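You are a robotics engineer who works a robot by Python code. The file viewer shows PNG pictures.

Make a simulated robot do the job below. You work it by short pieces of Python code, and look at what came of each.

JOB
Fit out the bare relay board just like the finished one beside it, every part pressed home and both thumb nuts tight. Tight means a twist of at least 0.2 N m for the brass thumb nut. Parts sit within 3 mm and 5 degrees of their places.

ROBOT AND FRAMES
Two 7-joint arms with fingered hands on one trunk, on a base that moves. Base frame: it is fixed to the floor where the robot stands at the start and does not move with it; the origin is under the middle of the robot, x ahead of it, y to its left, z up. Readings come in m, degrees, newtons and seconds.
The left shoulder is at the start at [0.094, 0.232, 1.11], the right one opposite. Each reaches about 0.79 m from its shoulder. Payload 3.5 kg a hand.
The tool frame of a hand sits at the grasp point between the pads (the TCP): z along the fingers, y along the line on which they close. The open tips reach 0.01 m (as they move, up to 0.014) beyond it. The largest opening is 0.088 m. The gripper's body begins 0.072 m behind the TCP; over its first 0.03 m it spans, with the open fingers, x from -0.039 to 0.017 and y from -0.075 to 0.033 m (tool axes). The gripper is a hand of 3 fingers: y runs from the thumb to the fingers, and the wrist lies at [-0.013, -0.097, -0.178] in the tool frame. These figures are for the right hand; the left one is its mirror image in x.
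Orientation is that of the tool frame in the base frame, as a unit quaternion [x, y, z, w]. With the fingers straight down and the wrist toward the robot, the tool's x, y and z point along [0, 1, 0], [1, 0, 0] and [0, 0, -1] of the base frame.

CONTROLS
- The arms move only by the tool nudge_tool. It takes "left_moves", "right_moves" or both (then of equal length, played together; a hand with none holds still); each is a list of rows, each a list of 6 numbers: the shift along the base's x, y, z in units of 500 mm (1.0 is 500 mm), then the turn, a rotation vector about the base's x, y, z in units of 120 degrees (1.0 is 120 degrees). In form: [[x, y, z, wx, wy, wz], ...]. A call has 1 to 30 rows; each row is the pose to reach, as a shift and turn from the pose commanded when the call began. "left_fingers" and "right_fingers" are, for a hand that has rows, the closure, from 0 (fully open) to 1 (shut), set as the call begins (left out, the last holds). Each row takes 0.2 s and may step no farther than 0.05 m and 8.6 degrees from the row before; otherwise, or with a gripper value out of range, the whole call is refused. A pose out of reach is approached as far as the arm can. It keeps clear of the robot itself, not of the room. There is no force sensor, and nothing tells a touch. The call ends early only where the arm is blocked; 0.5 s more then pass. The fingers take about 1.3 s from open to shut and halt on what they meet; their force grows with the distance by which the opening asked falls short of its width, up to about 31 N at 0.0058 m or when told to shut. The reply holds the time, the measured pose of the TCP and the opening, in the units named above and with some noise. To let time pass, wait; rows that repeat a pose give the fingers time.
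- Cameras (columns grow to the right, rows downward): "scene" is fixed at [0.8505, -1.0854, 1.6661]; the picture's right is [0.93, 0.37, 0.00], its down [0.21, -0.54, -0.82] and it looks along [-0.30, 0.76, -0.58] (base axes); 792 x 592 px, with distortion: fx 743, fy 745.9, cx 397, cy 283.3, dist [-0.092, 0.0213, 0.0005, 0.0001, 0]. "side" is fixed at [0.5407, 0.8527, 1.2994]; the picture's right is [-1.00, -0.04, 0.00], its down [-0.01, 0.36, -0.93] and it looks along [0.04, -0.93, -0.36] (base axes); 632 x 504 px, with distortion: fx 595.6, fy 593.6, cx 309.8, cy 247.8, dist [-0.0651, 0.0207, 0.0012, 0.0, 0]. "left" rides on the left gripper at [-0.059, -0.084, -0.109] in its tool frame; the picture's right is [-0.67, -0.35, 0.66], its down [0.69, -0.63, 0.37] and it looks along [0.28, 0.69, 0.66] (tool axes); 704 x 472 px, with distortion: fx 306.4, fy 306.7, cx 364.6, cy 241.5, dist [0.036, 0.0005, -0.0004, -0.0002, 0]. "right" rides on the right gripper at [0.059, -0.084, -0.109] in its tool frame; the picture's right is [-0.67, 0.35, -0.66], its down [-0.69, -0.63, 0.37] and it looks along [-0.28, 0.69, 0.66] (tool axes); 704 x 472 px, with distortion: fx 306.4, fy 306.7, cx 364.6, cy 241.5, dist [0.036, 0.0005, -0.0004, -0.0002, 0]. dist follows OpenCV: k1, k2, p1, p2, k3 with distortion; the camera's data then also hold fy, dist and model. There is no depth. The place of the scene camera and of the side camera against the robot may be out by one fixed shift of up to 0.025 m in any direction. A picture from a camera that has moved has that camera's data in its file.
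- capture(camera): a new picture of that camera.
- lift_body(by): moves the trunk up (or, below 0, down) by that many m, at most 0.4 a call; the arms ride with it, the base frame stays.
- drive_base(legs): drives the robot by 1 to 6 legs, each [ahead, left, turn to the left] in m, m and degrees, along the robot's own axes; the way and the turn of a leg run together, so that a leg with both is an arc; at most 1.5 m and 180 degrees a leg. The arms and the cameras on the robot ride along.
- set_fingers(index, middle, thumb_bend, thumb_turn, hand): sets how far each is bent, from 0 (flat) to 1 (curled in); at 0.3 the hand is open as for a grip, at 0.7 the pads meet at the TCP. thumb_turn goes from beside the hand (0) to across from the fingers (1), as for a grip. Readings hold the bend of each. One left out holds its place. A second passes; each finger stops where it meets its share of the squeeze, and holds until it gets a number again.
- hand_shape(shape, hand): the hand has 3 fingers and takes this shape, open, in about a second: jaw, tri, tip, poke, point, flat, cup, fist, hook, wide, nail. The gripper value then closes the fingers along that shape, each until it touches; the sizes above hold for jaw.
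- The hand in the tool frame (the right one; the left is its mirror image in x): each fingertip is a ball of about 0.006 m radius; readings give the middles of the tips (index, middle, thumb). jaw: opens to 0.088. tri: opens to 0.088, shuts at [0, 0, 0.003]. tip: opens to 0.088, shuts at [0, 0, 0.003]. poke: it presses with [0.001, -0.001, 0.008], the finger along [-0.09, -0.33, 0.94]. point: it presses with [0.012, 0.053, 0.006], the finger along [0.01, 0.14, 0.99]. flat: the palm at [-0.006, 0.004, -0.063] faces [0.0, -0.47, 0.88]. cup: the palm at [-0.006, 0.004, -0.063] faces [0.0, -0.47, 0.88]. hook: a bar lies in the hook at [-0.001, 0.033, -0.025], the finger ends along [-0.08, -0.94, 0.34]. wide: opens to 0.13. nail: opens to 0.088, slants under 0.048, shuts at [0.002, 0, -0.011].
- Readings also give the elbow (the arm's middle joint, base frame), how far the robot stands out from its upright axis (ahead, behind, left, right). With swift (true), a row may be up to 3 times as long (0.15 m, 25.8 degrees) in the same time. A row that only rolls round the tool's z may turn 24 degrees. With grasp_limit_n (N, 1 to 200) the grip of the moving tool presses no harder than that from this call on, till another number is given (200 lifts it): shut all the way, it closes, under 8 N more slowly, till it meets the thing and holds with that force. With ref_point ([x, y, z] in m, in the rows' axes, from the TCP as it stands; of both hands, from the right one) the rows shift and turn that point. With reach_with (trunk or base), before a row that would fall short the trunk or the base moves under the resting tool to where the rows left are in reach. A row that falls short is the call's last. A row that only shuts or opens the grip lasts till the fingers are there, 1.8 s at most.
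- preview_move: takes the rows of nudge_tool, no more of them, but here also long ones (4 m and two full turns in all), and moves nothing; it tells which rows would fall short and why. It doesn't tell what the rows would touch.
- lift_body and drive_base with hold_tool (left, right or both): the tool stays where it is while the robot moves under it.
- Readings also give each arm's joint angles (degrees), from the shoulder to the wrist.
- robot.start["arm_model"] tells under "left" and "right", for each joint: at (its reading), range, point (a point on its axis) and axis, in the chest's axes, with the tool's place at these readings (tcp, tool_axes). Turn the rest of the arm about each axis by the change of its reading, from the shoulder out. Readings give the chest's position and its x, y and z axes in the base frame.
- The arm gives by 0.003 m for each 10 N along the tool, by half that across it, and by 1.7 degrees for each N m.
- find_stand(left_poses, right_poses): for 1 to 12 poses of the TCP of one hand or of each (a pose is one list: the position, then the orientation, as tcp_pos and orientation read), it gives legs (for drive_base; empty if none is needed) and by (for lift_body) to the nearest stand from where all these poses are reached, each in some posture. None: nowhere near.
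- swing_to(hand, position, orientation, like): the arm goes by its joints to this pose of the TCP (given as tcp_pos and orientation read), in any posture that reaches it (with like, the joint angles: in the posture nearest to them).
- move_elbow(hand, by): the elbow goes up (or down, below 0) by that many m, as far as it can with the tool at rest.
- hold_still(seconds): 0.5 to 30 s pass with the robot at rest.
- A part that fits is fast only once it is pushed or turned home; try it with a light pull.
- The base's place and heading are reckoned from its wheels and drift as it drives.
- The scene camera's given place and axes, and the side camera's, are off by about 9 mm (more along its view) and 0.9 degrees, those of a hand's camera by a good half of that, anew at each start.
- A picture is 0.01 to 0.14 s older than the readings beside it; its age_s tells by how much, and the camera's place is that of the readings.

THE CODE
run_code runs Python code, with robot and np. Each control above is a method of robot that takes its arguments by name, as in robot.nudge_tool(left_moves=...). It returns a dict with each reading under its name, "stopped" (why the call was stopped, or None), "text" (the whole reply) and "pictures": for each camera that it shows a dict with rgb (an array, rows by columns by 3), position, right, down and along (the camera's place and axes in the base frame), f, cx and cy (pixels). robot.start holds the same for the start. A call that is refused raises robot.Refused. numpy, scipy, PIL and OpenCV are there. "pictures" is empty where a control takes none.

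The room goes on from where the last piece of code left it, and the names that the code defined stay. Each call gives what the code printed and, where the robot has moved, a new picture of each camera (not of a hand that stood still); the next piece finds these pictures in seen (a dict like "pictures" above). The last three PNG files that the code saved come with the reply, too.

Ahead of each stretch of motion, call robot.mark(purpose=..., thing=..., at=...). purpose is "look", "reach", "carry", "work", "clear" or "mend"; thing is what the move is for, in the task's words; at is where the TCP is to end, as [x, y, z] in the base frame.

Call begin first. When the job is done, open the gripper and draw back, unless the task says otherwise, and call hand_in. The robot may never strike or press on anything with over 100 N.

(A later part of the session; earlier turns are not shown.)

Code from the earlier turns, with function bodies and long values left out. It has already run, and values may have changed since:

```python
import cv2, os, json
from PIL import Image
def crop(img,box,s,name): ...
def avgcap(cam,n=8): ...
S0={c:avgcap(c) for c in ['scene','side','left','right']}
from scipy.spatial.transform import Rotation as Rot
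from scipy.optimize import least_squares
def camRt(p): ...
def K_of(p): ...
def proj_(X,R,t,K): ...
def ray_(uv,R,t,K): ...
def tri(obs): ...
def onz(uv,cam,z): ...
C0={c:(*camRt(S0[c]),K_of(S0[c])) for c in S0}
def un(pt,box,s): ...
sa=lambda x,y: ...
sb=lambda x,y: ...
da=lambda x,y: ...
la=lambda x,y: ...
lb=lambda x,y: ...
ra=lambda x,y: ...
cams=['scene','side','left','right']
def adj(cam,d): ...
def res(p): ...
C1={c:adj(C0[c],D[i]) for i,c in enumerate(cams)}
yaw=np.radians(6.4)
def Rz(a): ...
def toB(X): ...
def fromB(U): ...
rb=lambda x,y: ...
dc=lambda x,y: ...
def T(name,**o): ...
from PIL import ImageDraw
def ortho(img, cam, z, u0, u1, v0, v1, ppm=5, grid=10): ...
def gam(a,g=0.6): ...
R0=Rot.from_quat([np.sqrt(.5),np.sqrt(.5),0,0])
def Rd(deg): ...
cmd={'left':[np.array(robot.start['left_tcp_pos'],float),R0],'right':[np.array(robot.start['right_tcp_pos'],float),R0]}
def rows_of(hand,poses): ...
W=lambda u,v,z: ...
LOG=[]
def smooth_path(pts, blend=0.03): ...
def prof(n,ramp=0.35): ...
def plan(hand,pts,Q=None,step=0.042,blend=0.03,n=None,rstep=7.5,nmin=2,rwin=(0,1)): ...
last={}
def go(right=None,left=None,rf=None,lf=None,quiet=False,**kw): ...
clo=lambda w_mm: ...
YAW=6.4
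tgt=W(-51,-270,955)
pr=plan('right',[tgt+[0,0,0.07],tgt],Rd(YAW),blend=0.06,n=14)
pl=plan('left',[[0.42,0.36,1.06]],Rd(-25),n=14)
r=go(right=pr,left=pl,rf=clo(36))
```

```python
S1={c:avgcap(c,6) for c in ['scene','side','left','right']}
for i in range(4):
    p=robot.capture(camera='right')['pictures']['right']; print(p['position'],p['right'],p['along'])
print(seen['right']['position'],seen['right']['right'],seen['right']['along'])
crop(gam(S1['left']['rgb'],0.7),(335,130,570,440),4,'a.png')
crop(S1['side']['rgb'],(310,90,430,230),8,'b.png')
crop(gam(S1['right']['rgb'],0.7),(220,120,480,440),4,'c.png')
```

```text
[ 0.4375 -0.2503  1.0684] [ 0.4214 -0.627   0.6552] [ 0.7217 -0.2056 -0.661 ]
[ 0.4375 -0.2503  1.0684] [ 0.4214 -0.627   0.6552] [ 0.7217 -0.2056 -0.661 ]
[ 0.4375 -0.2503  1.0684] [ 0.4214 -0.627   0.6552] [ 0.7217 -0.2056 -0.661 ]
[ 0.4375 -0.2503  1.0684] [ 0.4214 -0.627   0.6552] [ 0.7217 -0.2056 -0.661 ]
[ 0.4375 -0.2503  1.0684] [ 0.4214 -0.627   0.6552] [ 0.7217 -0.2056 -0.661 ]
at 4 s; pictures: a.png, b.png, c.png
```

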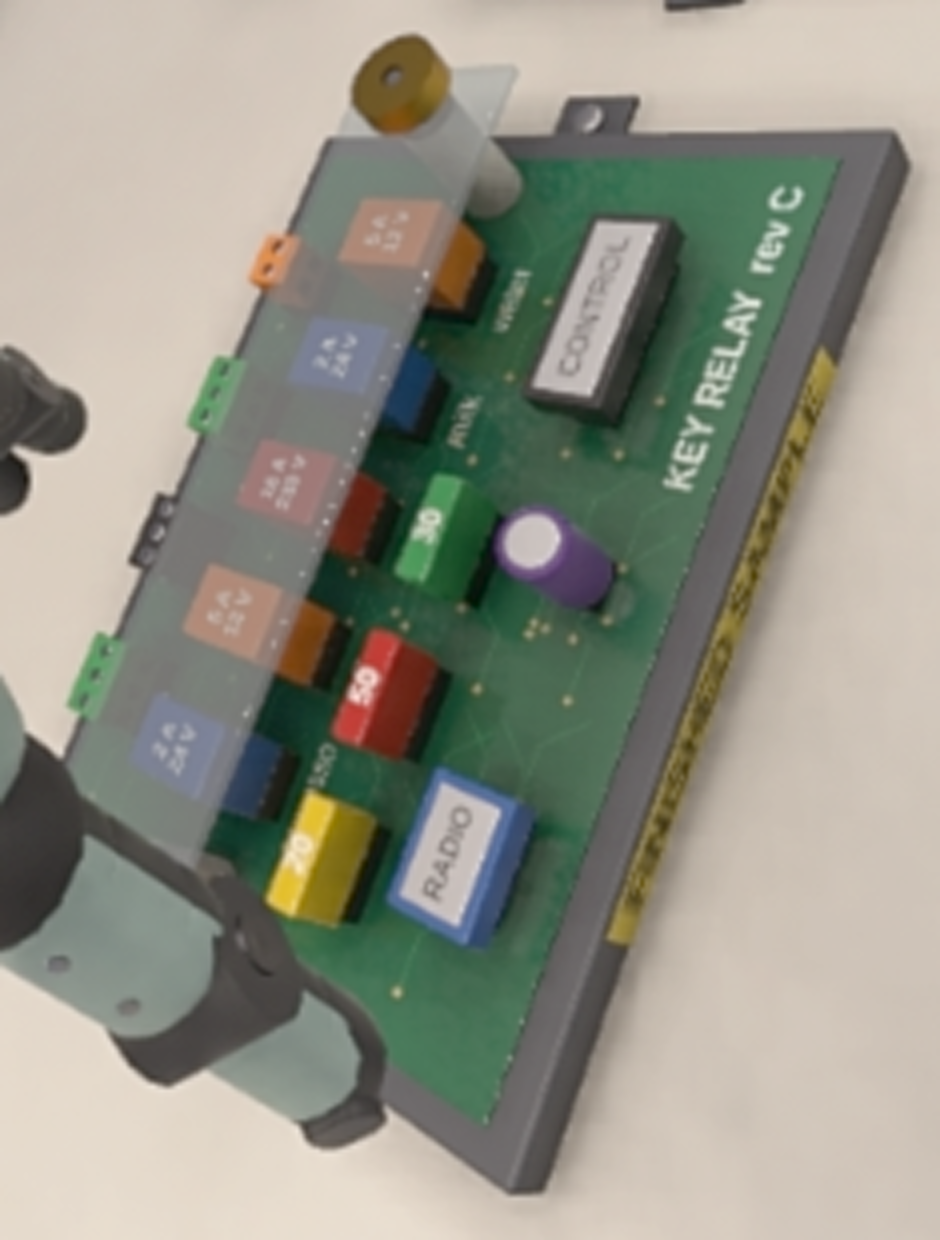

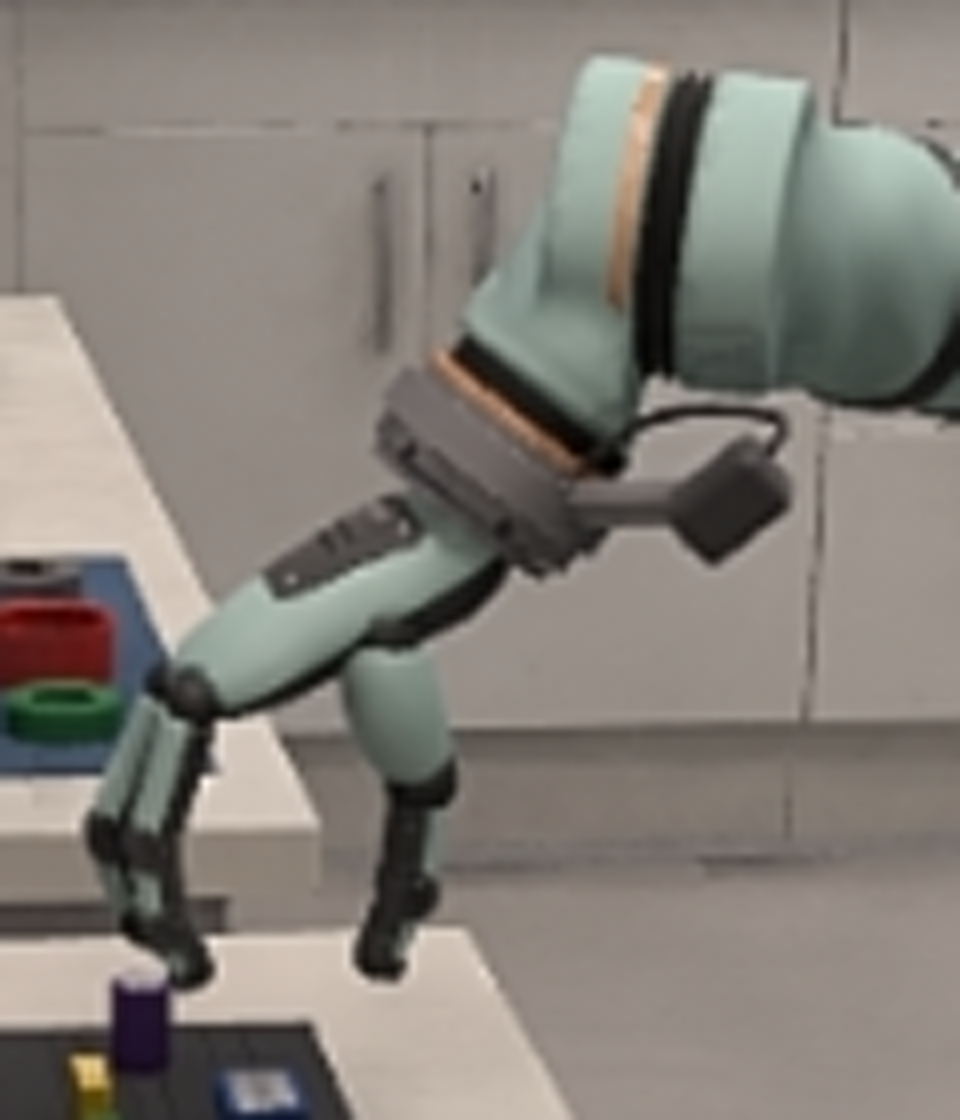

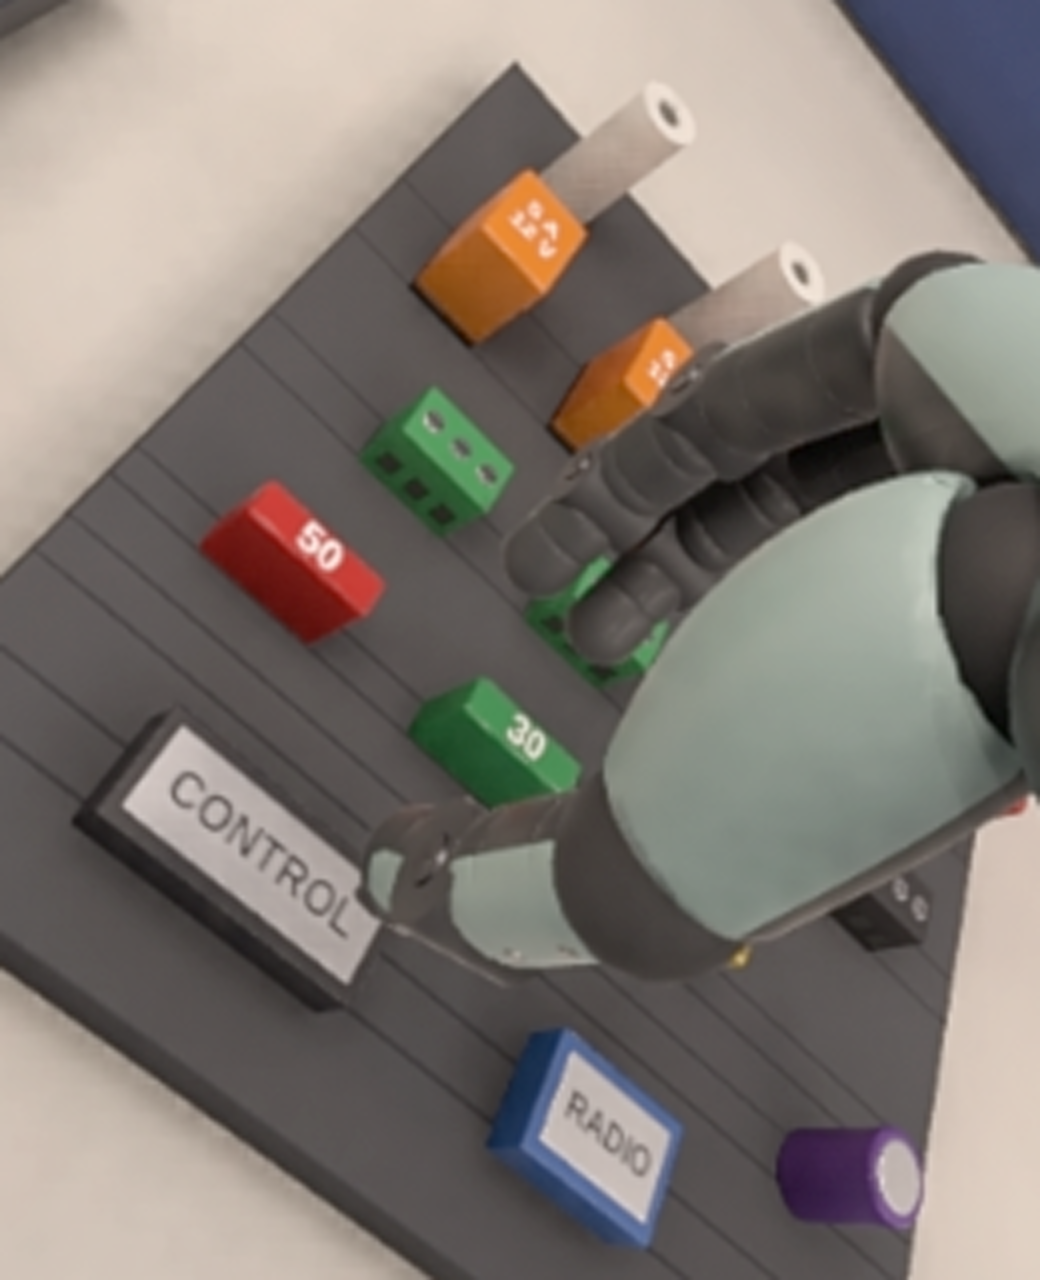

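```python
lib=r'''
from scipy.ndimage import map_coordinates, gaussian_filter
# all in board frame, mm.  object: dict(kind,u,v,zt,a,b,h,yaw) each a parameter name
PAR={}; SIG={}; OBJ={}
def par(n,v,s=3.0):
    if n not in PAR: PAR[n]=float(v); SIG[n]=s
    return n
par('zero',0,0)
def obj(name,kind,u,v,zt,a,b,h,yw,grp): OBJ[name]=dict(kind=kind,u=u,v=v,zt=zt,a=a,b=b,h=h,yaw=yw,grp=grp)
def opose(o,P=None):
    P=PAR if P is None else P
    return np.array([P[o['u']],P[o['v']],P[o['zt']]]),Rz(np.radians(P[o['yaw']])),np.array([P[o['a']],P[o['b']],P[o['h']]])
def camB(cam):
    R,t,K=cam; return (R@Rz(yaw),toB(t)[0]*1000,K)
def samples(kind,c,R,sz,cam,ds=2.5,sil_only=False,bottom=True):
    # returns local unit coordinates and tangents of the edges seen from cam
    e=(cam[1]-c)@R; L=[];Tn=[]; mmpp=np.linalg.norm(e)/cam[2][0]
    if kind in('box','sock','plate'):
        lo=np.array([-.5,-.5,-1.]);hi=np.array([.5,.5,0.])
        front={(k,0):e[k]<lo[k]*sz[k] for k in range(3)}; front.update({(k,1):e[k]>hi[k]*sz[k] for k in range(3)})
        for k in range(3):
            i,j=[x for x in range(3) if x!=k]
            for si in(0,1):
                for sj in(0,1):
                    nf=int(front[(i,si)])+int(front[(j,sj)])
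                    if nf==0 or (nf==2 and (sil_only or kind=='sock')): continue
                    if not bottom and j==2 and sj==0: continue
                    if kind=='plate' and not(j==2 and sj==1): continue
                    m=1.8*mmpp/sz[k]
                    if m>0.45: continue
                    n=int(np.clip(sz[k]*(1-2*m)/mmpp/ds,1,30))
                    for t in (np.arange(n)+.5)/n*(1-2*m)+m:
                        p=np.zeros(3);p[k]=lo[k]+t;p[i]=(lo,hi)[si][i];p[j]=(lo,hi)[sj][j]
                        d=np.zeros(3);d[k]=1;L.append(p);Tn.append(d)
    else:
        r=sz[0]/2; az=np.arctan2(e[1],e[0]); dd=np.hypot(e[0],e[1]); al=np.arccos(min(1,r/dd))
        n=int(np.clip(2*np.pi*r/mmpp/ds,8,48))
        for th in np.arange(n)*2*np.pi/n:
            p=[.5*np.cos(az+th),.5*np.sin(az+th)]; d=[-np.sin(az+th),np.cos(az+th),0]
            if not(sil_only and np.cos(th)>np.cos(al)): L.append(p+[0]);Tn.append(d)
            if kind=='cyl' and bottom and np.cos(th)>np.cos(al*0.85): L.append(p+[-1]);Tn.append(d)
        if kind=='cyl':
            n=int(np.clip(sz[2]/mmpp/ds,2,20))
            for s in(-1,1):
                for t in (np.arange(n)+.5)/n*.8+.1: L.append([.5*np.cos(az+s*al),.5*np.sin(az+s*al),-t]);Tn.append([0,0,1])
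    return np.array(L,float).reshape(-1,3),np.array(Tn,float).reshape(-1,3)
def occl(X,eye,c,R,sz,m=1.0):
    o=(eye-c)@R; d=(X-c)@R-o; d[np.abs(d)<1e-9]=1e-9
    lo=np.array([-sz[0]/2-m,-sz[1]/2-m,-sz[2]]);hi=np.array([sz[0]/2+m,sz[1]/2+m,m])
    t1=(lo-o)/d;t2=(hi-o)/d; tn=np.minimum(t1,t2).max(1);tf=np.maximum(t1,t2).min(1)
    return (tn<tf)&(tn<1)&(tf>0)
def edge_find(img,uv,nrm,rng,prefer=1.0):
    ts=np.arange(-rng-1.5,rng+1.51,0.25)
    pts=uv[:,None,:]+ts[None,:,None]*nrm[:,None,:]; tg=np.c_[-nrm[:,1],nrm[:,0]]
    pr=0
    for o in(-0.8,0,0.8):
        q=pts+o*tg[:,None,:]
        pr=pr+cv2.remap(img,q[...,0].astype(np.float32),q[...,1].astype(np.float32),cv2.INTER_CUBIC,borderMode=cv2.BORDER_REPLICATE)/3
    g=np.linalg.norm(pr[:,4:]-pr[:,:-4],axis=2); tc=ts[2:-2]
    g=gaussian_filter(g,(0,1.2))
    pk=(g[:,1:-1]>=g[:,2:])&(g[:,1:-1]>g[:,:-2])&(np.abs(tc[1:-1])<=rng)
    sc=np.where(pk,np.sqrt(g[:,1:-1])*np.exp(-0.5*prefer*(tc[1:-1]/rng)**2),0)
    i=sc.argmax(1)+1; k=np.arange(len(uv)); a,b,c=g[k,i-1],g[k,i],g[k,i+1]
    off=tc[i]+0.25*np.clip(0.5*(a-c)/np.minimum(a-2*b+c,-1e-6),-1,1)
    return off,np.where(sc.max(1)>0,b,0)
def meas_obj(view,cam,kind,c,R,sz,rng,others,**kw):
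    L,Tn=samples(kind,c,R,sz,cam,**kw)
    if len(L)==0: return None
    X=c+(L*sz)@R.T; zc=(X-cam[1])@cam[0][2]
    ok=zc>0.45*np.linalg.norm(X-cam[1],axis=1)
    if ok.sum()==0: return None
    L,Tn,X=L[ok],Tn[ok],X[ok]
    uv=proj_(X,*cam); t=proj_(X+0.2*Tn@R.T,*cam)-uv; t/=np.linalg.norm(t,axis=1,keepdims=True); n=np.c_[-t[:,1],t[:,0]]
    H,Wd=view['mask'].shape
    ok=(uv[:,0]>4)&(uv[:,0]<Wd-5)&(uv[:,1]>4)&(uv[:,1]<H-5)
    ok[ok]=view['mask'][uv[ok,1].round().astype(int),uv[ok,0].round().astype(int)]==0
    if ok.sum()==0: return None
    mm=np.linalg.norm(c-cam[1])/cam[2][0]
    for (c2,R2,s2) in others: ok&=~occl(X,cam[1],c2,R2,s2,1.0*mm)
    if ok.sum()==0: return None
    L,uv,n=L[ok],uv[ok],n[ok]
    off,g=edge_find(view['img'],uv,n,rng); ok=g>5
    if ok.sum()==0: return None
    return dict(L=L[ok],pt=(uv+off[:,None]*n)[ok],n=n[ok],w=np.clip(g[ok]/25,0.25,1))
def hand_mask(hand,tips,grow=0):
    m=np.zeros((472,704),np.uint8)
    poly=np.array([(366,310),(383,266),(436,232),(436,184),(470,178),(525,198),(600,250),(650,224),(704,214),(704,472),(550,472),(536,370),(470,330),(400,372),(354,364)])
    cv2.fillPoly(m,[poly],1)
    cam=(RM0['right'],TM0['right'],KK['right'])
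    tp=np.array(tips,float)*1000*([1,1,1] if hand=='right' else [-1,1,1])
    uv=proj_(tp,*cam); I=lambda p:tuple(int(round(x)) for x in p)
    for k,(b,wd) in enumerate([((445,203),34),((450,235),34),((385,338),50)]):
        mid=proj_(tp[k]+([3,16,-20],[-3,16,-20],[0,-8,-14])[k],*cam)[0]
        cv2.line(m,I(uv[k]),I(mid),1,(32,32,38)[k]+grow); cv2.line(m,I(mid),b,1,wd+8+grow)
    if hand=='left': m=np.roll(m[:,::-1],26,1); m[:,:26]=m[:,26:27]; m=cv2.dilate(m,np.ones((21,21),np.uint8))
    return m
def mkview(p,camname,tips=None,gone=()):
    v=dict(cam=camname,nom=camB((*camRt(p),K_of(p))),img=(255*(p['f32']/255.)**0.75).astype(np.float32),rgb=p['rgb'],gone=set(gone),d=np.zeros(6))
    v['mask']=hand_mask(camname,tips) if tips is not None else np.zeros(p['rgb'].shape[:2],np.uint8)
    return v
def vcam(v,M=None,d=None):
    M=MNT[v['cam']] if M is None else M; d=v['d'] if d is None else d
    R,t,K=v['nom']; e=M+d
    return (Rot.from_rotvec(np.radians(e[3:])).as_matrix()@R,t+e[:3]@R,K)
def draw(v,cam,items,box,s,name=None,g=0.7,pts=None):
    x0,y0,x1,y1=box
    im=cv2.resize(gam(v['rgb'],g)[y0:y1,x0:x1],None,fx=s,fy=s,interpolation=cv2.INTER_CUBIC)
    f=lambda uv:((uv-[x0,y0]+.5)*s-.5)
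    for kind,c,R,sz,col in items:
        L,_=samples(kind,c,R,sz,cam,ds=1.5)
        if len(L)==0: continue
        X=c+(L*sz)@R.T; X=X[(X-cam[1])@cam[0][2]>0.45*np.linalg.norm(X-cam[1],axis=1)]
        if len(X):
            for q in f(proj_(X,*cam)): cv2.circle(im,(int(round(q[0])),int(round(q[1]))),1,col,-1)
    if pts is not None and len(pts):
        for q in f(np.array(pts)): cv2.circle(im,(int(round(q[0])),int(round(q[1]))),3,(255,0,255),1)
    if name: Image.fromarray(im).save(name)
    return im
def allitems(v,col=(0,255,255)): return [(o['kind'],*opose(o),col) for n,o in OBJ.items() if n not in v['gone']]
'''
exec(lib)
KK={c:K_of(S0[c]) for c in S0}
# nominal mount of the right camera in the tool frame, from the start picture
Rc,tc=camRt(S0['right']); RM0={'right':Rc@R0.as_matrix()}; TM0={'right':np.array([59.,-84,-109])}
print(RM0)
par('byaw',0,1); par('tyaw',0,1); par('zs',881.3); par('hs',8.2,1); par('zpcb',873.1)
def sock(n,u,v,cls,a,b): obj(n,'sock',par(n+'.u',u),par(n+'.v',v),'zs',par('s'+cls+'.a',a,1),par('s'+cls+'.b',b,1),'hs','byaw','board')
for i,v in enumerate([-78,-39,0,39,78]): sock('sR%d'%i,11.5,v,'R',25,18)
sock('sT0',61.5,-72,'T2',12.5,17)
for i,v in enumerate([-24,24,72]): sock('sT%d'%(i+1),61.5,v,'T3',12.5,24.5)
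for i,v in enumerate([-0.5,43.5,87.5]): sock('sF%d'%i,-31.5,v,'F',9,25.5)
sock('sCTL',-48.3,-68.2,'CTL',11.5,47); sock('sCAP',-62.3,-2.3,'CAP',9.5,13); sock('sRAD',-64.5,71,'RAD',11.5,28)
obj('frame','box',par('fr.u',0),par('fr.v',0),par('fr.z',870.4),par('fr.a',181.5),par('fr.b',266.8),par('fr.h',16),'byaw','base')
obj('tray','box',par('tr.u',50.1),par('tr.v',-333.4),par('tr.z',868.1),par('tr.a',258),par('tr.b',246),par('tr.h',14),'tyaw','base')
for n,v in (('studm',-113),('studp',113)): obj(n,'cyl',par(n+'.u',11.5),par(n+'.v',v),par('stud.z',934.3),par('stud.d',5.5,1),'stud.d',par('stud.h',61,0.3),'zero','board')
def part(n,kind,u,v,cls,zt,a,b,h): obj(n,kind,par(n+'.u',u),par(n+'.v',v),par(cls+'.z',zt),par(cls+'.a',a,1.5),par(cls+'.b',b,1.5) if kind=='box' else cls+'.a',par(cls+'.h',h,1.5),par(n+'.yaw',0,1) if kind=='box' else 'zero','part')
for n,v in zip(['Ro1','Ro2','Rb1','Rb2','Rr'],[-238.3,-286,-334,-382,-430]): part(n,'box',94.5,v,'R',898,28,21,26)
for n,v in zip(['Tg1','Tg2','Tk'],[-256.7,-308.5,-412]): part(n,'box',40,v,'T3',887,15,26,18)
part('To','box',40,-359.5,'T2',887,15,18,18)
for n,v in zip(['F50','F30','F20'],[-245,-298.5,-353]): part(n,'box',-4,v,'F',888.5,9,29,20)
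part('CTL','box',-51,-271,'CTL',882,21,53,12); part('RAD','box',-50.5,-353.7,'RAD',882.7,22,33,12)
part('CAP','cyl',-24,-418.3,'CAP',893.6,16,16,25)
part('SP1','cyl',149.3,-244.2,'SP',911.9,18,18,43.8); part('SP2','cyl',149.6,-298.9,'SP',911.9,18,18,43.8)
part('N1','cyl',140.8,-352.7,'N',883.2,27,27,10); part('N2','cyl',139.2,-423.4,'N',883.2,27,27,10)
MNT={}
for c in cams:
    R,t,_=C0[c]; R1,t1,_=C1[c]
    MNT[c]=np.r_[R@(t1-t)*1000,np.degrees(Rot.from_matrix(R1@R.T).as_rotvec())]
V=[mkview(S0['scene'],'scene'),mkview(S0['side'],'side'),mkview(S0['left'],'left',robot.start['left_fingertips']),mkview(S0['right'],'right',robot.start['right_fingertips']),
   mkview(S1['left'],'left',last['left_fingertips']),mkview(S1['right'],'right',last['right_fingertips'])]
for i,nm in ((5,'a.png'),(2,'b.png')):
    im=draw(V[i],vcam(V[i]),allitems(V[i]),(0,0,704,472),2)
    mk=cv2.resize(V[i]['mask'],None,fx=2,fy=2); im[mk>0,0]=200
    Image.fromarray(im).save(nm)
draw(V[0],vcam(V[0]),allitems(V[0]),(300,200,580,510),4,'c.png');
```

```text
{'right': array([[-0.6705,  0.3505, -0.6539],
       [-0.6856, -0.6294,  0.3657],
       [-0.2834,  0.6936,  0.6623]])}
at 4 s; pictures: a.png, b.png, c.png
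```

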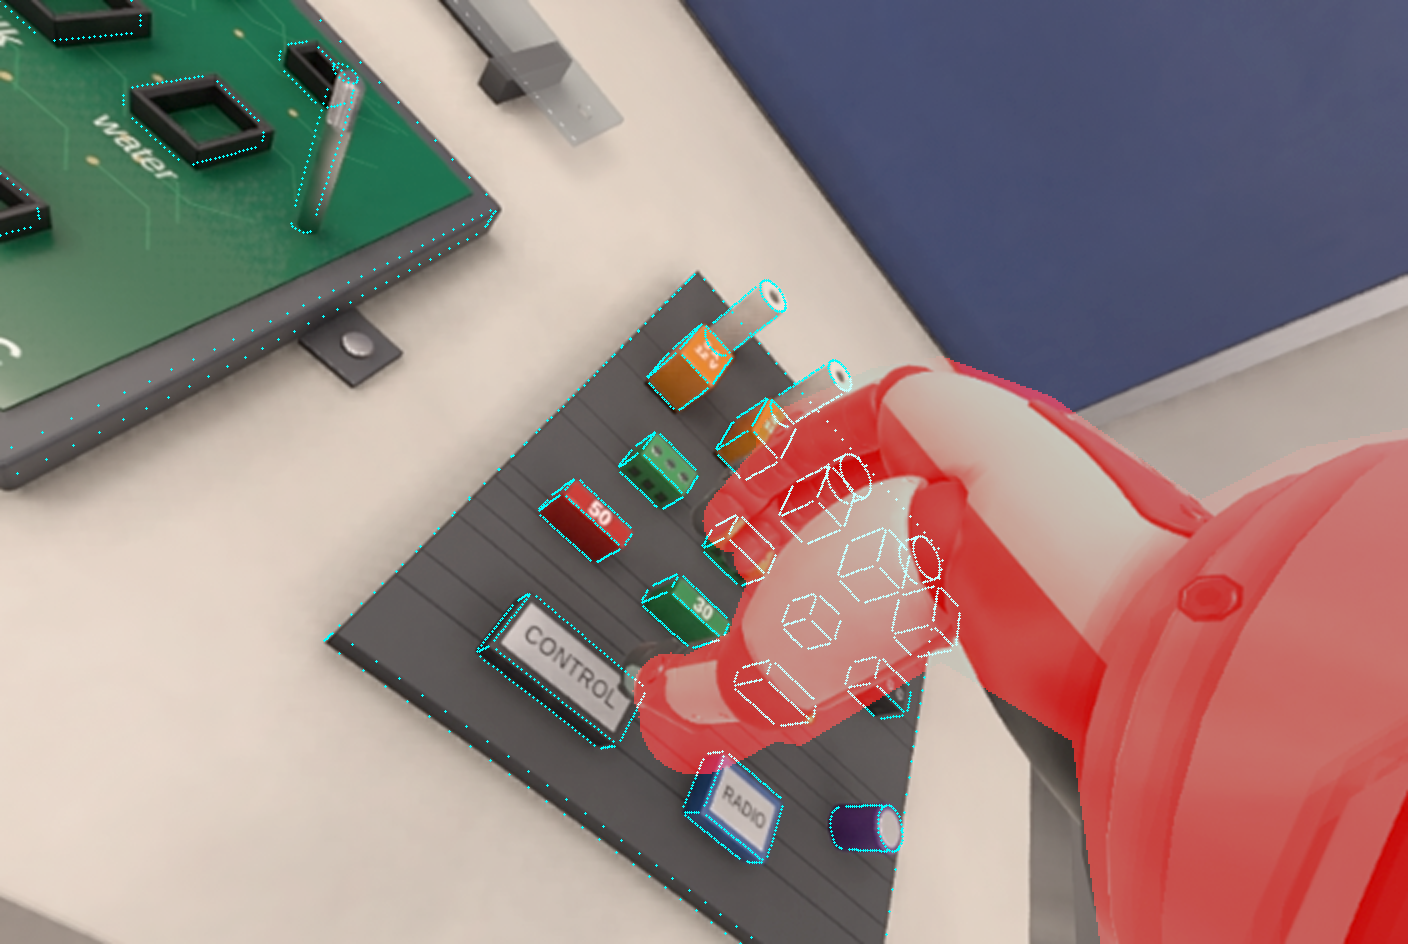

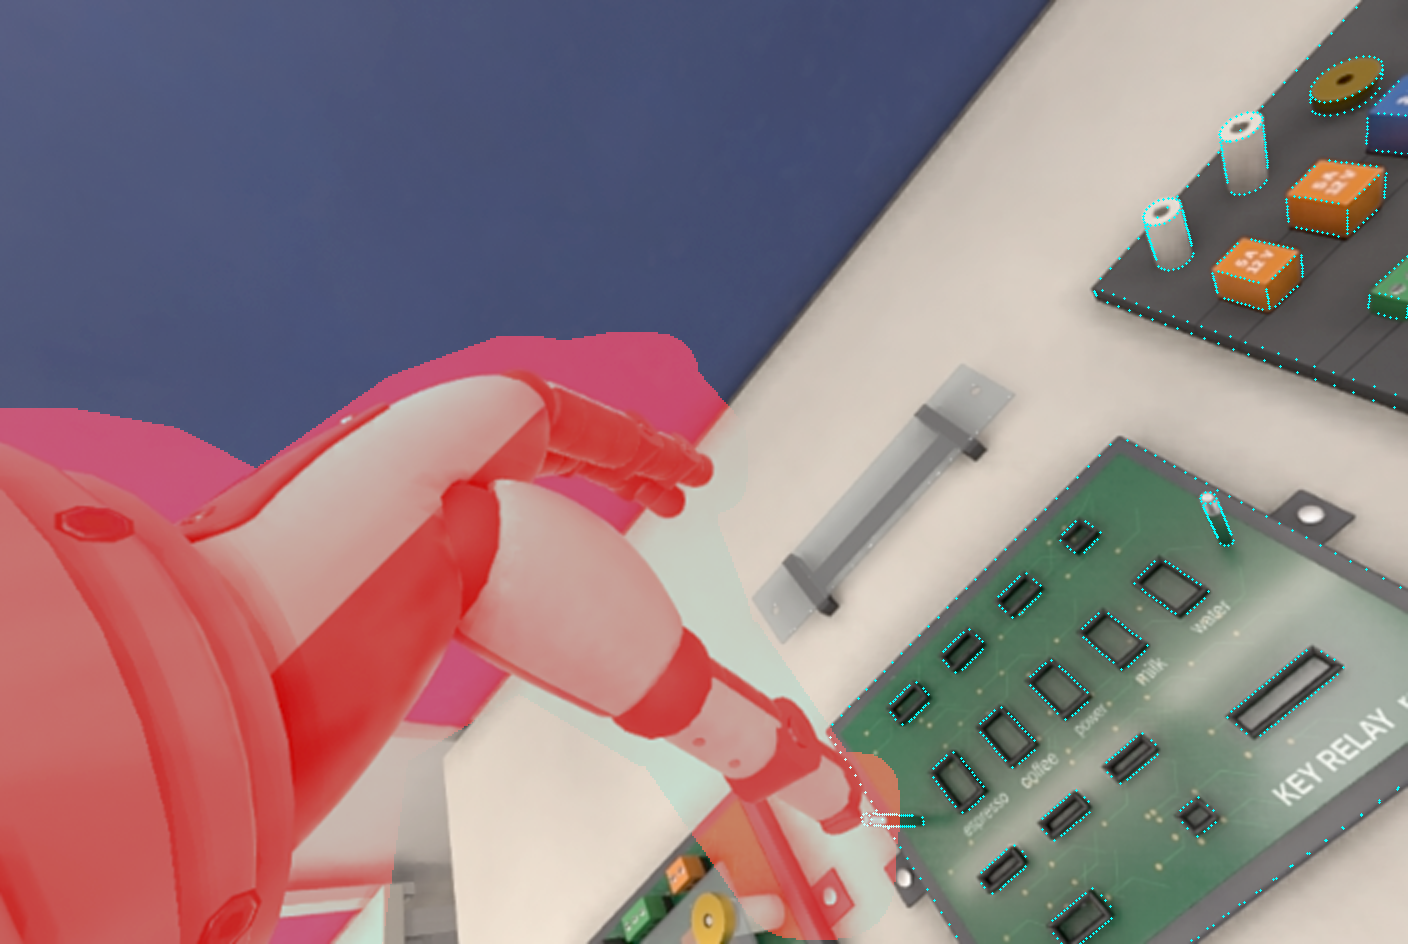

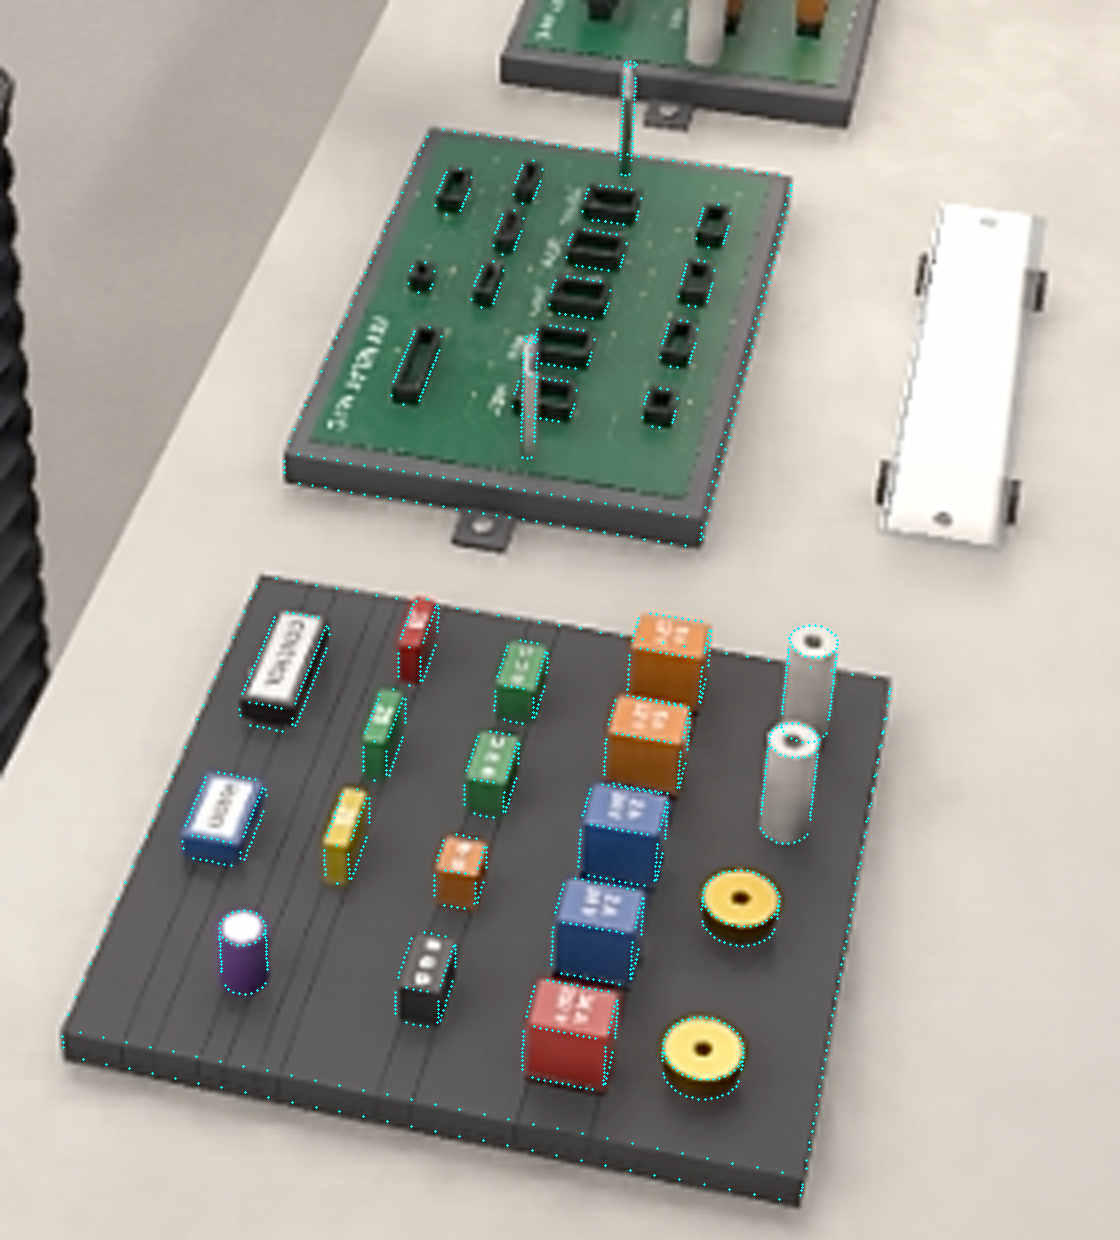

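```python
lib2=r'''
import scipy.sparse as sp
VIA=np.zeros((0,2))
def find_vias(v,cam):
    a=v['rgb'].astype(np.float32); y=a[...,0]-0.35*a[...,2]
    pc=opose(OBJ['pcb']); out=[]
    d=gaussian_filter(y,0.9)-gaussian_filter(y,4)
    from scipy.ndimage import maximum_filter
    ys,xs=np.nonzero((d==maximum_filter(d,7))&(d>9)&(v['mask']==0))
    for x0,y0 in zip(xs,ys):
        if x0<8 or y0<8 or x0>a.shape[1]-9 or y0>a.shape[0]-9: continue
        X=onz([x0,y0],cam,PAR['zpcb'])[0]
        if abs(X[0])>78 or abs(X[1])>120: continue
        c=a[y0,x0]
        if not(c[0]>c[2]+18 and c[1]>c[2]+15 and c[1]>0.72*c[0] and c[0]>0.8*c[1] and c[0]<235): continue
        w=d[y0-6:y0+7,x0-6:x0+7]; m=(w>0.4*d[y0,x0]).astype(np.uint8)
        n,lab=cv2.connectedComponents(m); m=lab==lab[6,6]
        if m[0].any() or m[-1].any() or m[:,0].any() or m[:,-1].any(): continue
        ww=(w-0.4*d[y0,x0])*m; yy,xx=np.mgrid[-6:7,-6:7]
        out.append([x0+(ww*xx).sum()/ww.sum(),y0+(ww*yy).sum()/ww.sum()])
    return np.array(out).reshape(-1,2)
def measure(v,rng,only=None,cam=None):
    cam=vcam(v) if cam is None else cam; v['m']={}
    live={n:opose(o) for n,o in OBJ.items() if n not in v['gone']}
    for n,ps in live.items():
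        o=OBJ[n]
        if only and not only(n): continue
        oth=[q for k,q in live.items() if k!=n and OBJ[k]['grp']!='base']+list(v.get('extra',[]))
        m=meas_obj(v,cam,o['kind'],*ps,rng,oth,ds=(8 if o['grp']=='base' else 2.5),bottom=(o['grp']!='base' and not n.startswith('stud')))
        if m is not None: v['m'][n]=m
    v['vi']=np.zeros(0,int); v['vp']=np.zeros((0,2))
    if len(VIA) and v['cam'] in('left','right'):
        if 'blobs' not in v: v['blobs']=find_vias(v,cam)
        if len(v['blobs']):
            X=np.c_[VIA,np.full(len(VIA),PAR['zpcb'])]; uv=proj_(X,*cam)
            uv[(X-cam[1])@cam[0][2]<0.45*np.linalg.norm(X-cam[1],axis=1)]=-1e4
            dd=np.linalg.norm(uv[:,None]-v['blobs'][None],axis=2); j=dd.argmin(1); ok=dd.min(1)<rng
            v['vi']=np.nonzero(ok)[0]; v['vp']=v['blobs'][j[ok]]
def vres(v,cam,P,via=None):
    via=VIA if via is None else via
    Xs=[];
    for n,m in v['m'].items():
        c,R,sz=opose(OBJ[n],P); Xs.append(c+(m['L']*sz)@R.T)
    r=[]
    if Xs:
        uv=proj_(np.vstack(Xs),*cam); M=v['m'].values()
        r.append(((uv-np.vstack([m['pt'] for m in M]))*np.vstack([m['n'] for m in M])).sum(1)*np.concatenate([m['w'] for m in M])/0.5)
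    if len(v['vi']): r.append(((proj_(np.c_[via[v['vi']],np.full(len(v['vi']),P['zpcb'])],*cam)-v['vp'])/0.25).ravel())
    return np.concatenate(r) if r else np.zeros(0)
MS={'scene':[20]*3+[.7]*3,'side':[20]*3+[.7]*3,'left':[3.5]*3+[.4]*3,'right':[3.5]*3+[.4]*3}
VS=np.array([0.25]*3+[0.06]*3)
def tipres(M):
    if not len(TIPS): return np.zeros(0)
    cam=vcam(dict(nom=(RM0['right'],TM0['right'],KK['right']),cam='right',d=np.zeros(6)),M)
    return ((proj_(np.array([t[0] for t in TIPS]),*cam)-np.array([t[1] for t in TIPS]))/TIPSIG).ravel()
TIPS=[]; TIPSIG=3.
def bundle(views,iters=3):
    global VIA
    pn=[n for n in PAR if SIG[n]>0]; nP=len(pn); nV=len(VIA)*2
    for n in pn: PAR0.setdefault(n,PAR[n])
    for it in range(iters):
        N=nP+nV+24+6*len(views); H=np.zeros((N,N)); g=np.zeros(N); st=[]
        for i,v in enumerate(views):
            cam=vcam(v); r=vres(v,cam,PAR)
            if len(r)==0: st.append(0); continue
            cols=[];J=[]
            used={OBJ[n][k] for n in v['m'] for k in('u','v','zt','a','b','h','yaw')}|{'zpcb'}
            # analytic-free jacobian, per object
            idx={};o=0
            for n,m in v['m'].items(): idx[n]=slice(o,o+len(m['L'])); o+=len(m['L'])
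            for j,n in enumerate(pn):
                if n not in used: continue
                P=dict(PAR);P[n]+=0.01; col=np.zeros(len(r))
                if n=='zpcb': col=(vres(v,cam,P)-r)/0.01
                else:
                    for k,m in v['m'].items():
                        if n in OBJ[k].values():
                            c,R,sz=opose(OBJ[k],P); col[idx[k]]=(((proj_(c+(m['L']*sz)@R.T,*cam)-m['pt'])*m['n']).sum(1)*m['w']/0.5-r[idx[k]])/0.01
                cols.append(j);J.append(col)
            if len(v['vi']):
                for a in(0,1):
                    e=np.zeros(2);e[a]=0.01; dr=(vres(v,cam,PAR,VIA+e)-r)/0.01
                    for q,k in enumerate(v['vi']):
                        col=np.zeros(len(r)); col[o+2*q:o+2*q+2]=dr[o+2*q:o+2*q+2]; cols.append(nP+2*k+a);J.append(col)
            for a in range(6):
                e=np.zeros(6);e[a]=0.002; col=(vres(v,vcam(v,d=v['d']+e),PAR)-r)/0.002
                cols+= [nP+nV+6*cams.index(v['cam'])+a,nP+nV+24+6*i+a]; J+=[col,col]
            J=np.array(J).T; w=1/(1+(r/1.2)**2); cols=np.array(cols)
            H[np.ix_(cols,cols)]+=J.T@(J*w[:,None])*0.3; g[cols]+=J.T@(r*w)*0.3; st.append(round(float(np.median(np.abs(r))*0.5),2))
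        x=np.r_[[PAR[n]-PAR0[n] for n in pn],np.zeros(nV),np.concatenate([MNT[c] for c in cams]),np.concatenate([v['d'] for v in views])]
        s=np.r_[[SIG[n] for n in pn],np.full(nV,3.),np.concatenate([MS[c] for c in cams]),np.concatenate([v.get('vs',VS if v['cam'] in('left','right') else VS*0.01) for v in views])]
        H+=np.diag(1/s**2); g+=x/s**2
        if len(TIPS):
            r=tipres(MNT['right']); J=np.array([(tipres(MNT['right']+e)-r)/0.002 for e in np.eye(6)*0.002]).T; cols=nP+nV+18+np.arange(6)
            H[np.ix_(cols,cols)]+=J.T@J; g[cols]+=J.T@r
        dx=-np.linalg.solve(H,g)
        for j,n in enumerate(pn): PAR[n]+=dx[j]
        VIA=VIA+dx[nP:nP+nV].reshape(-1,2)
        for j,c in enumerate(cams): MNT[c]=MNT[c]+dx[nP+nV+6*j:nP+nV+6*j+6]
        for i,v in enumerate(views): v['d']=v['d']+dx[nP+nV+24+6*i:nP+nV+24+6*i+6]
    Cv=np.linalg.inv(H); global MSD; MSD=np.sqrt(np.diag(Cv))[nP+nV+18:nP+nV+24]
    return st
def locate(v,rngs=(6,4,2.5,2),only=None,vs=(1.5,1.5,1.5,.3,.3,.3)):
    for rng in rngs:
        measure(v,rng,only)
        f=lambda d:np.r_[vres(v,vcam(v,d=d),PAR)*0.6,d/np.array(vs)]
        v['d']=least_squares(f,v['d'],loss='cauchy',f_scale=max(0.8,rng/3),x_scale=np.array(vs),max_nfev=15).x
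    r=vres(v,vcam(v),PAR); return len(r),round(float(np.median(np.abs(r))*0.5),2)
'''
exec(lib2); PAR0={}
obj('pcb','plate',par('pcb.u',0),par('pcb.v',0),'zpcb',par('pcb.a',164),par('pcb.b',249),'zero','byaw','base')
PAR['pcbh']=2.;SIG['pcbh']=0;OBJ['pcb']['h']='pcbh'
b=find_vias(V[2],vcam(V[2])); VIA=onz(b,vcam(V[2]),PAR['zpcb'])[:,:2]; print(len(VIA))
draw(V[2],vcam(V[2]),[],(360,200,704,472),3,'a.png',pts=b)
for i in (4,5): print(locate(V[i],vs=(3,3,3,.5,.5,.5)),V[i]['d'])
import time; t0=time.time()
for rng in (2.5,2,1.5):
    for v in V: measure(v,rng)
    print(bundle(V),time.time()-t0)
for c in cams: print(c,MNT[c])
print(MSD)
for v in V: print(v['cam'],v['d'],len(v['vi']))
print({k:round(x,1) for k,x in PAR.items()})
tc=vcam(dict(nom=(RM0['right'],TM0['right'],KK['right']),cam='right',d=np.zeros(6)))
for v,tips,nm in ((V[5],last['right_fingertips'],'b.png'),):
    uv=proj_(np.array(tips)*1000,*tc); uv0=proj_(np.array(tips)*1000,RM0['right'],TM0['right'],KK['right']); print(uv,uv0)
    draw(v,vcam(v),allitems(v),(220,120,480,440),4,nm,pts=uv)
draw(V[3],vcam(V[3]),[],(260,170,480,430),4,'c.png',pts=proj_(np.array(robot.start['right_fingertips'])*1000,*tc));
```

```text
31
(218, 0.4) [-4.4197  1.0365 -2.0747 -0.1041 -0.1727 -0.3004]
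(901, 0.39) [ 3.5792 -2.8966 -1.8638  0.5126  0.7014  0.5159]
[0.19, 0.18, 0.16, 0.23, 0.26, 0.19] 2.4686479568481445
[0.19, 0.17, 0.16, 0.22, 0.2, 0.16] 4.436759948730469
[0.18, 0.17, 0.16, 0.21, 0.19, 0.15] 6.40309476852417
scene [17.5003  2.7029 -7.8194  1.0868 -0.6036 -0.5883]
side [-9.2323 -0.0481 -6.469  -0.4677  0.4256 -0.3685]
left [ 4.0944  0.0614 -1.9222 -0.2053  0.0301  0.2166]
right [-0.4503 -3.8613 -2.9699  0.1283  0.2349  0.2609]
[0.7986 0.649  0.7096 0.0833 0.0805 0.0756]
scene [ 0.  0. -0.  0. -0. -0.] 0
side [-0. -0. -0. -0.  0. -0.] 0
left [ 0.0734 -0.0452  0.0064 -0.0044 -0.0332 -0.0058] 31
right [ 0.0016 -0.0994  0.0253 -0.0223 -0.0148 -0.0546] 2
left [-0.0525  0.0455 -0.0162 -0.0003  0.0339  0.0107] 0
right [-0.0039  0.0797 -0.0404  0.0252  0.0201  0.0605] 2
{'zero': 0.0, 'byaw': np.float64(0.1), 'tyaw': np.float64(0.2), 'zs': np.float64(879.3), 'hs': np.float64(5.8), 'zpcb': np.float64(873.2), 'sR0.u': np.float64(11.4), 'sR0.v': np.float64(-78.1), 'sR.a': np.float64(24.4), 'sR.b': np.float64(19.3), 'sR1.u': np.float64(11.2), 'sR1.v': np.float64(-39.4), 'sR2.u': np.float64(11.3), 'sR2.v': np.float64(-0.7), 'sR3.u': np.float64(11.1), 'sR3.v': np.float64(38.4), 'sR4.u': np.float64(11.2), 'sR4.v': np.float64(77.4), 'sT0.u': np.float64(61.7), 'sT0.v': np.float64(-71.1), 'sT2.a': np.float64(11.8), 'sT2.b': np.float64(17.1), 'sT1.u': np.float64(61.4), 'sT1.v': np.float64(-23.8), 'sT3.a': np.float64(11.2), 'sT3.b': np.float64(24.9), 'sT2.u': np.float64(61.2), 'sT2.v': np.float64(23.5), 'sT3.u': np.float64(61.0), 'sT3.v': np.float64(71.2), 'sF0.u': np.float64(-31.2), 'sF0.v': np.float64(-0.6), 'sF.a': np.float64(8.8), 'sF.b': np.float64(25.6), 'sF1.u': np.float64(-31.3), 'sF1.v': np.float64(43.7), 'sF2.u': np.float64(-31.3), 'sF2.v': np.float64(87.7), 'sCTL.u':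 np.float64(-48.0), 'sCTL.v': np.float64(-68.6), 'sCTL.a': np.float64(11.7), 'sCTL.b': np.float64(47.5), 'sCAP.u': np.float64(-62.3), 'sCAP.v': np.float64(-2.9), 'sCAP.a': np.float64(10.0), 'sCAP.b': np.float64(13.1), 'sRAD.u': np.float64(-64.2), 'sRAD.v': np.float64(71.5), 'sRAD.a': np.float64(11.2), 'sRAD.b': np.float64(27.7), 'fr.u': np.float64(0.1), 'fr.v': np.float64(-0.2), 'fr.z': np.float64(870.9), 'fr.a': np.float64(182.7), 'fr.b': np.float64(267.8), 'fr.h': np.float64(16.0), 'tr.u': np.float64(50.3), 'tr.v': np.float64(-333.5), 'tr.z': np.float64(868.7), 'tr.a': np.float64(258.7), 'tr.b': np.float64(248.0), 'tr.h': np.float64(14.0), 'studm.u': np.float64(11.8), 'studm.v': np.float64(-113.4), 'stud.z': np.float64(934.2), 'stud.d': np.float64(5.8), 'stud.h': np.float64(61.0), 'studp.u': np.float64(11.2), 'studp.v': np.float64(112.1), 'Ro1.u': np.float64(94.6), 'Ro1.v': np.float64(-238.3), 'R.z': np.float64(898.3), 'R.a': np.float64(27.3), 'R.b': np.float64(20.7), 'R.h': np.float64(26.3), 'Ro1.yaw': np.float64(0.5), 'Ro2.u': np.float64(94.8), 'Ro2.v': np.float64(-286.1), 'Ro2.yaw': np.float64(0.2), 'Rb1.u': np.float64(94.8), 'Rb1.v': np.float64(-333.8), 'Rb1.yaw': np.float64(0.3), 'Rb2.u': np.float64(94.9), 'Rb2.v': np.float64(-381.4), 'Rb2.yaw': np.float64(0.1), 'Rr.u': np.float64(95.0), 'Rr.v': np.float64(-429.0), 'Rr.yaw': np.float64(0.2), 'Tg1.u': np.float64(40.0), 'Tg1.v': np.float64(-256.4), 'T3.z': np.float64(886.2), 'T3.a': np.float64(14.6), 'T3.b': np.float64(24.8), 'T3.h': np.float64(17.1), 'Tg1.yaw': np.float64(0.0), 'Tg2.u': np.float64(40.1), 'Tg2.v': np.float64(-307.6), 'Tg2.yaw': np.float64(0.1), 'Tk.u': np.float64(40.4), 'Tk.v': np.float64(-411.1), 'Tk.yaw': np.float64(0.2), 'To.u': np.float64(40.2), 'To.v': np.float64(-359.6), 'T2.z': np.float64(886.7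), 'T2.a': np.float64(14.6), 'T2.b': np.float64(17.0), 'T2.h': np.float64(17.2), 'To.yaw': np.float64(0.1), 'F50.u': np.float64(-4.8), 'F50.v': np.float64(-244.4), 'F.z': np.float64(888.9), 'F.a': np.float64(8.5), 'F.b': np.float64(28.2), 'F.h': np.float64(20.4), 'F50.yaw': np.float64(0.2), 'F30.u': np.float64(-4.9), 'F30.v': np.float64(-299.4), 'F30.yaw': np.float64(0.3), 'F20.u': np.float64(-4.8), 'F20.v': np.float64(-353.6), 'F20.yaw': np.float64(-0.0), 'CTL.u': np.float64(-51.6), 'CTL.v': np.float64(-269.7), 'CTL.z': np.float64(881.6), 'CTL.a': np.float64(21.1), 'CTL.b': np.float64(53.0), 'CTL.h': np.float64(10.2), 'CTL.yaw': np.float64(0.1), 'RAD.u': np.float64(-51.3), 'RAD.v': np.float64(-353.2), 'RAD.z': np.float64(881.8), 'RAD.a': np.float64(21.6), 'RAD.b': np.float64(31.4), 'RAD.h': np.float64(10.6), 'RAD.yaw': np.float64(0.2), 'CAP.u': np.float64(-24.3), 'CAP.v': np.float64(-418.3), 'CAP.z': np.float64(893.2), 'CAP.a': np.float64(16.8), 'CAP.h': np.float64(24.4), 'SP1.u': np.float64(149.3), 'SP1.v': np.float64(-244.0), 'SP.z': np.float64(912.9), 'SP.a': np.float64(18.0), 'SP.h': np.float64(43.5), 'SP2.u': np.float64(149.3), 'SP2.v': np.float64(-298.7), 'N1.u': np.float64(140.6), 'N1.v': np.float64(-352.6), 'N.z': np.float64(883.8), 'N.a': np.float64(26.0), 'N.h': np.float64(9.4), 'N2.u': np.float64(138.9), 'N2.v': np.float64(-423.4), 'pcb.u': np.float64(-0.3), 'pcb.v': np.float64(-0.1), 'pcb.a': np.float64(164.3), 'pcb.b': np.float64(250.6), 'pcbh': 2.0}
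[[368.5151 266.2761]
 [383.756  282.2509]
 [337.2061 350.2719]] [[366.587  260.2312]
 [382.1846 276.5615]
 [334.7385 344.6418]]
at 4 s; pictures: a.png, b.png, c.png
```

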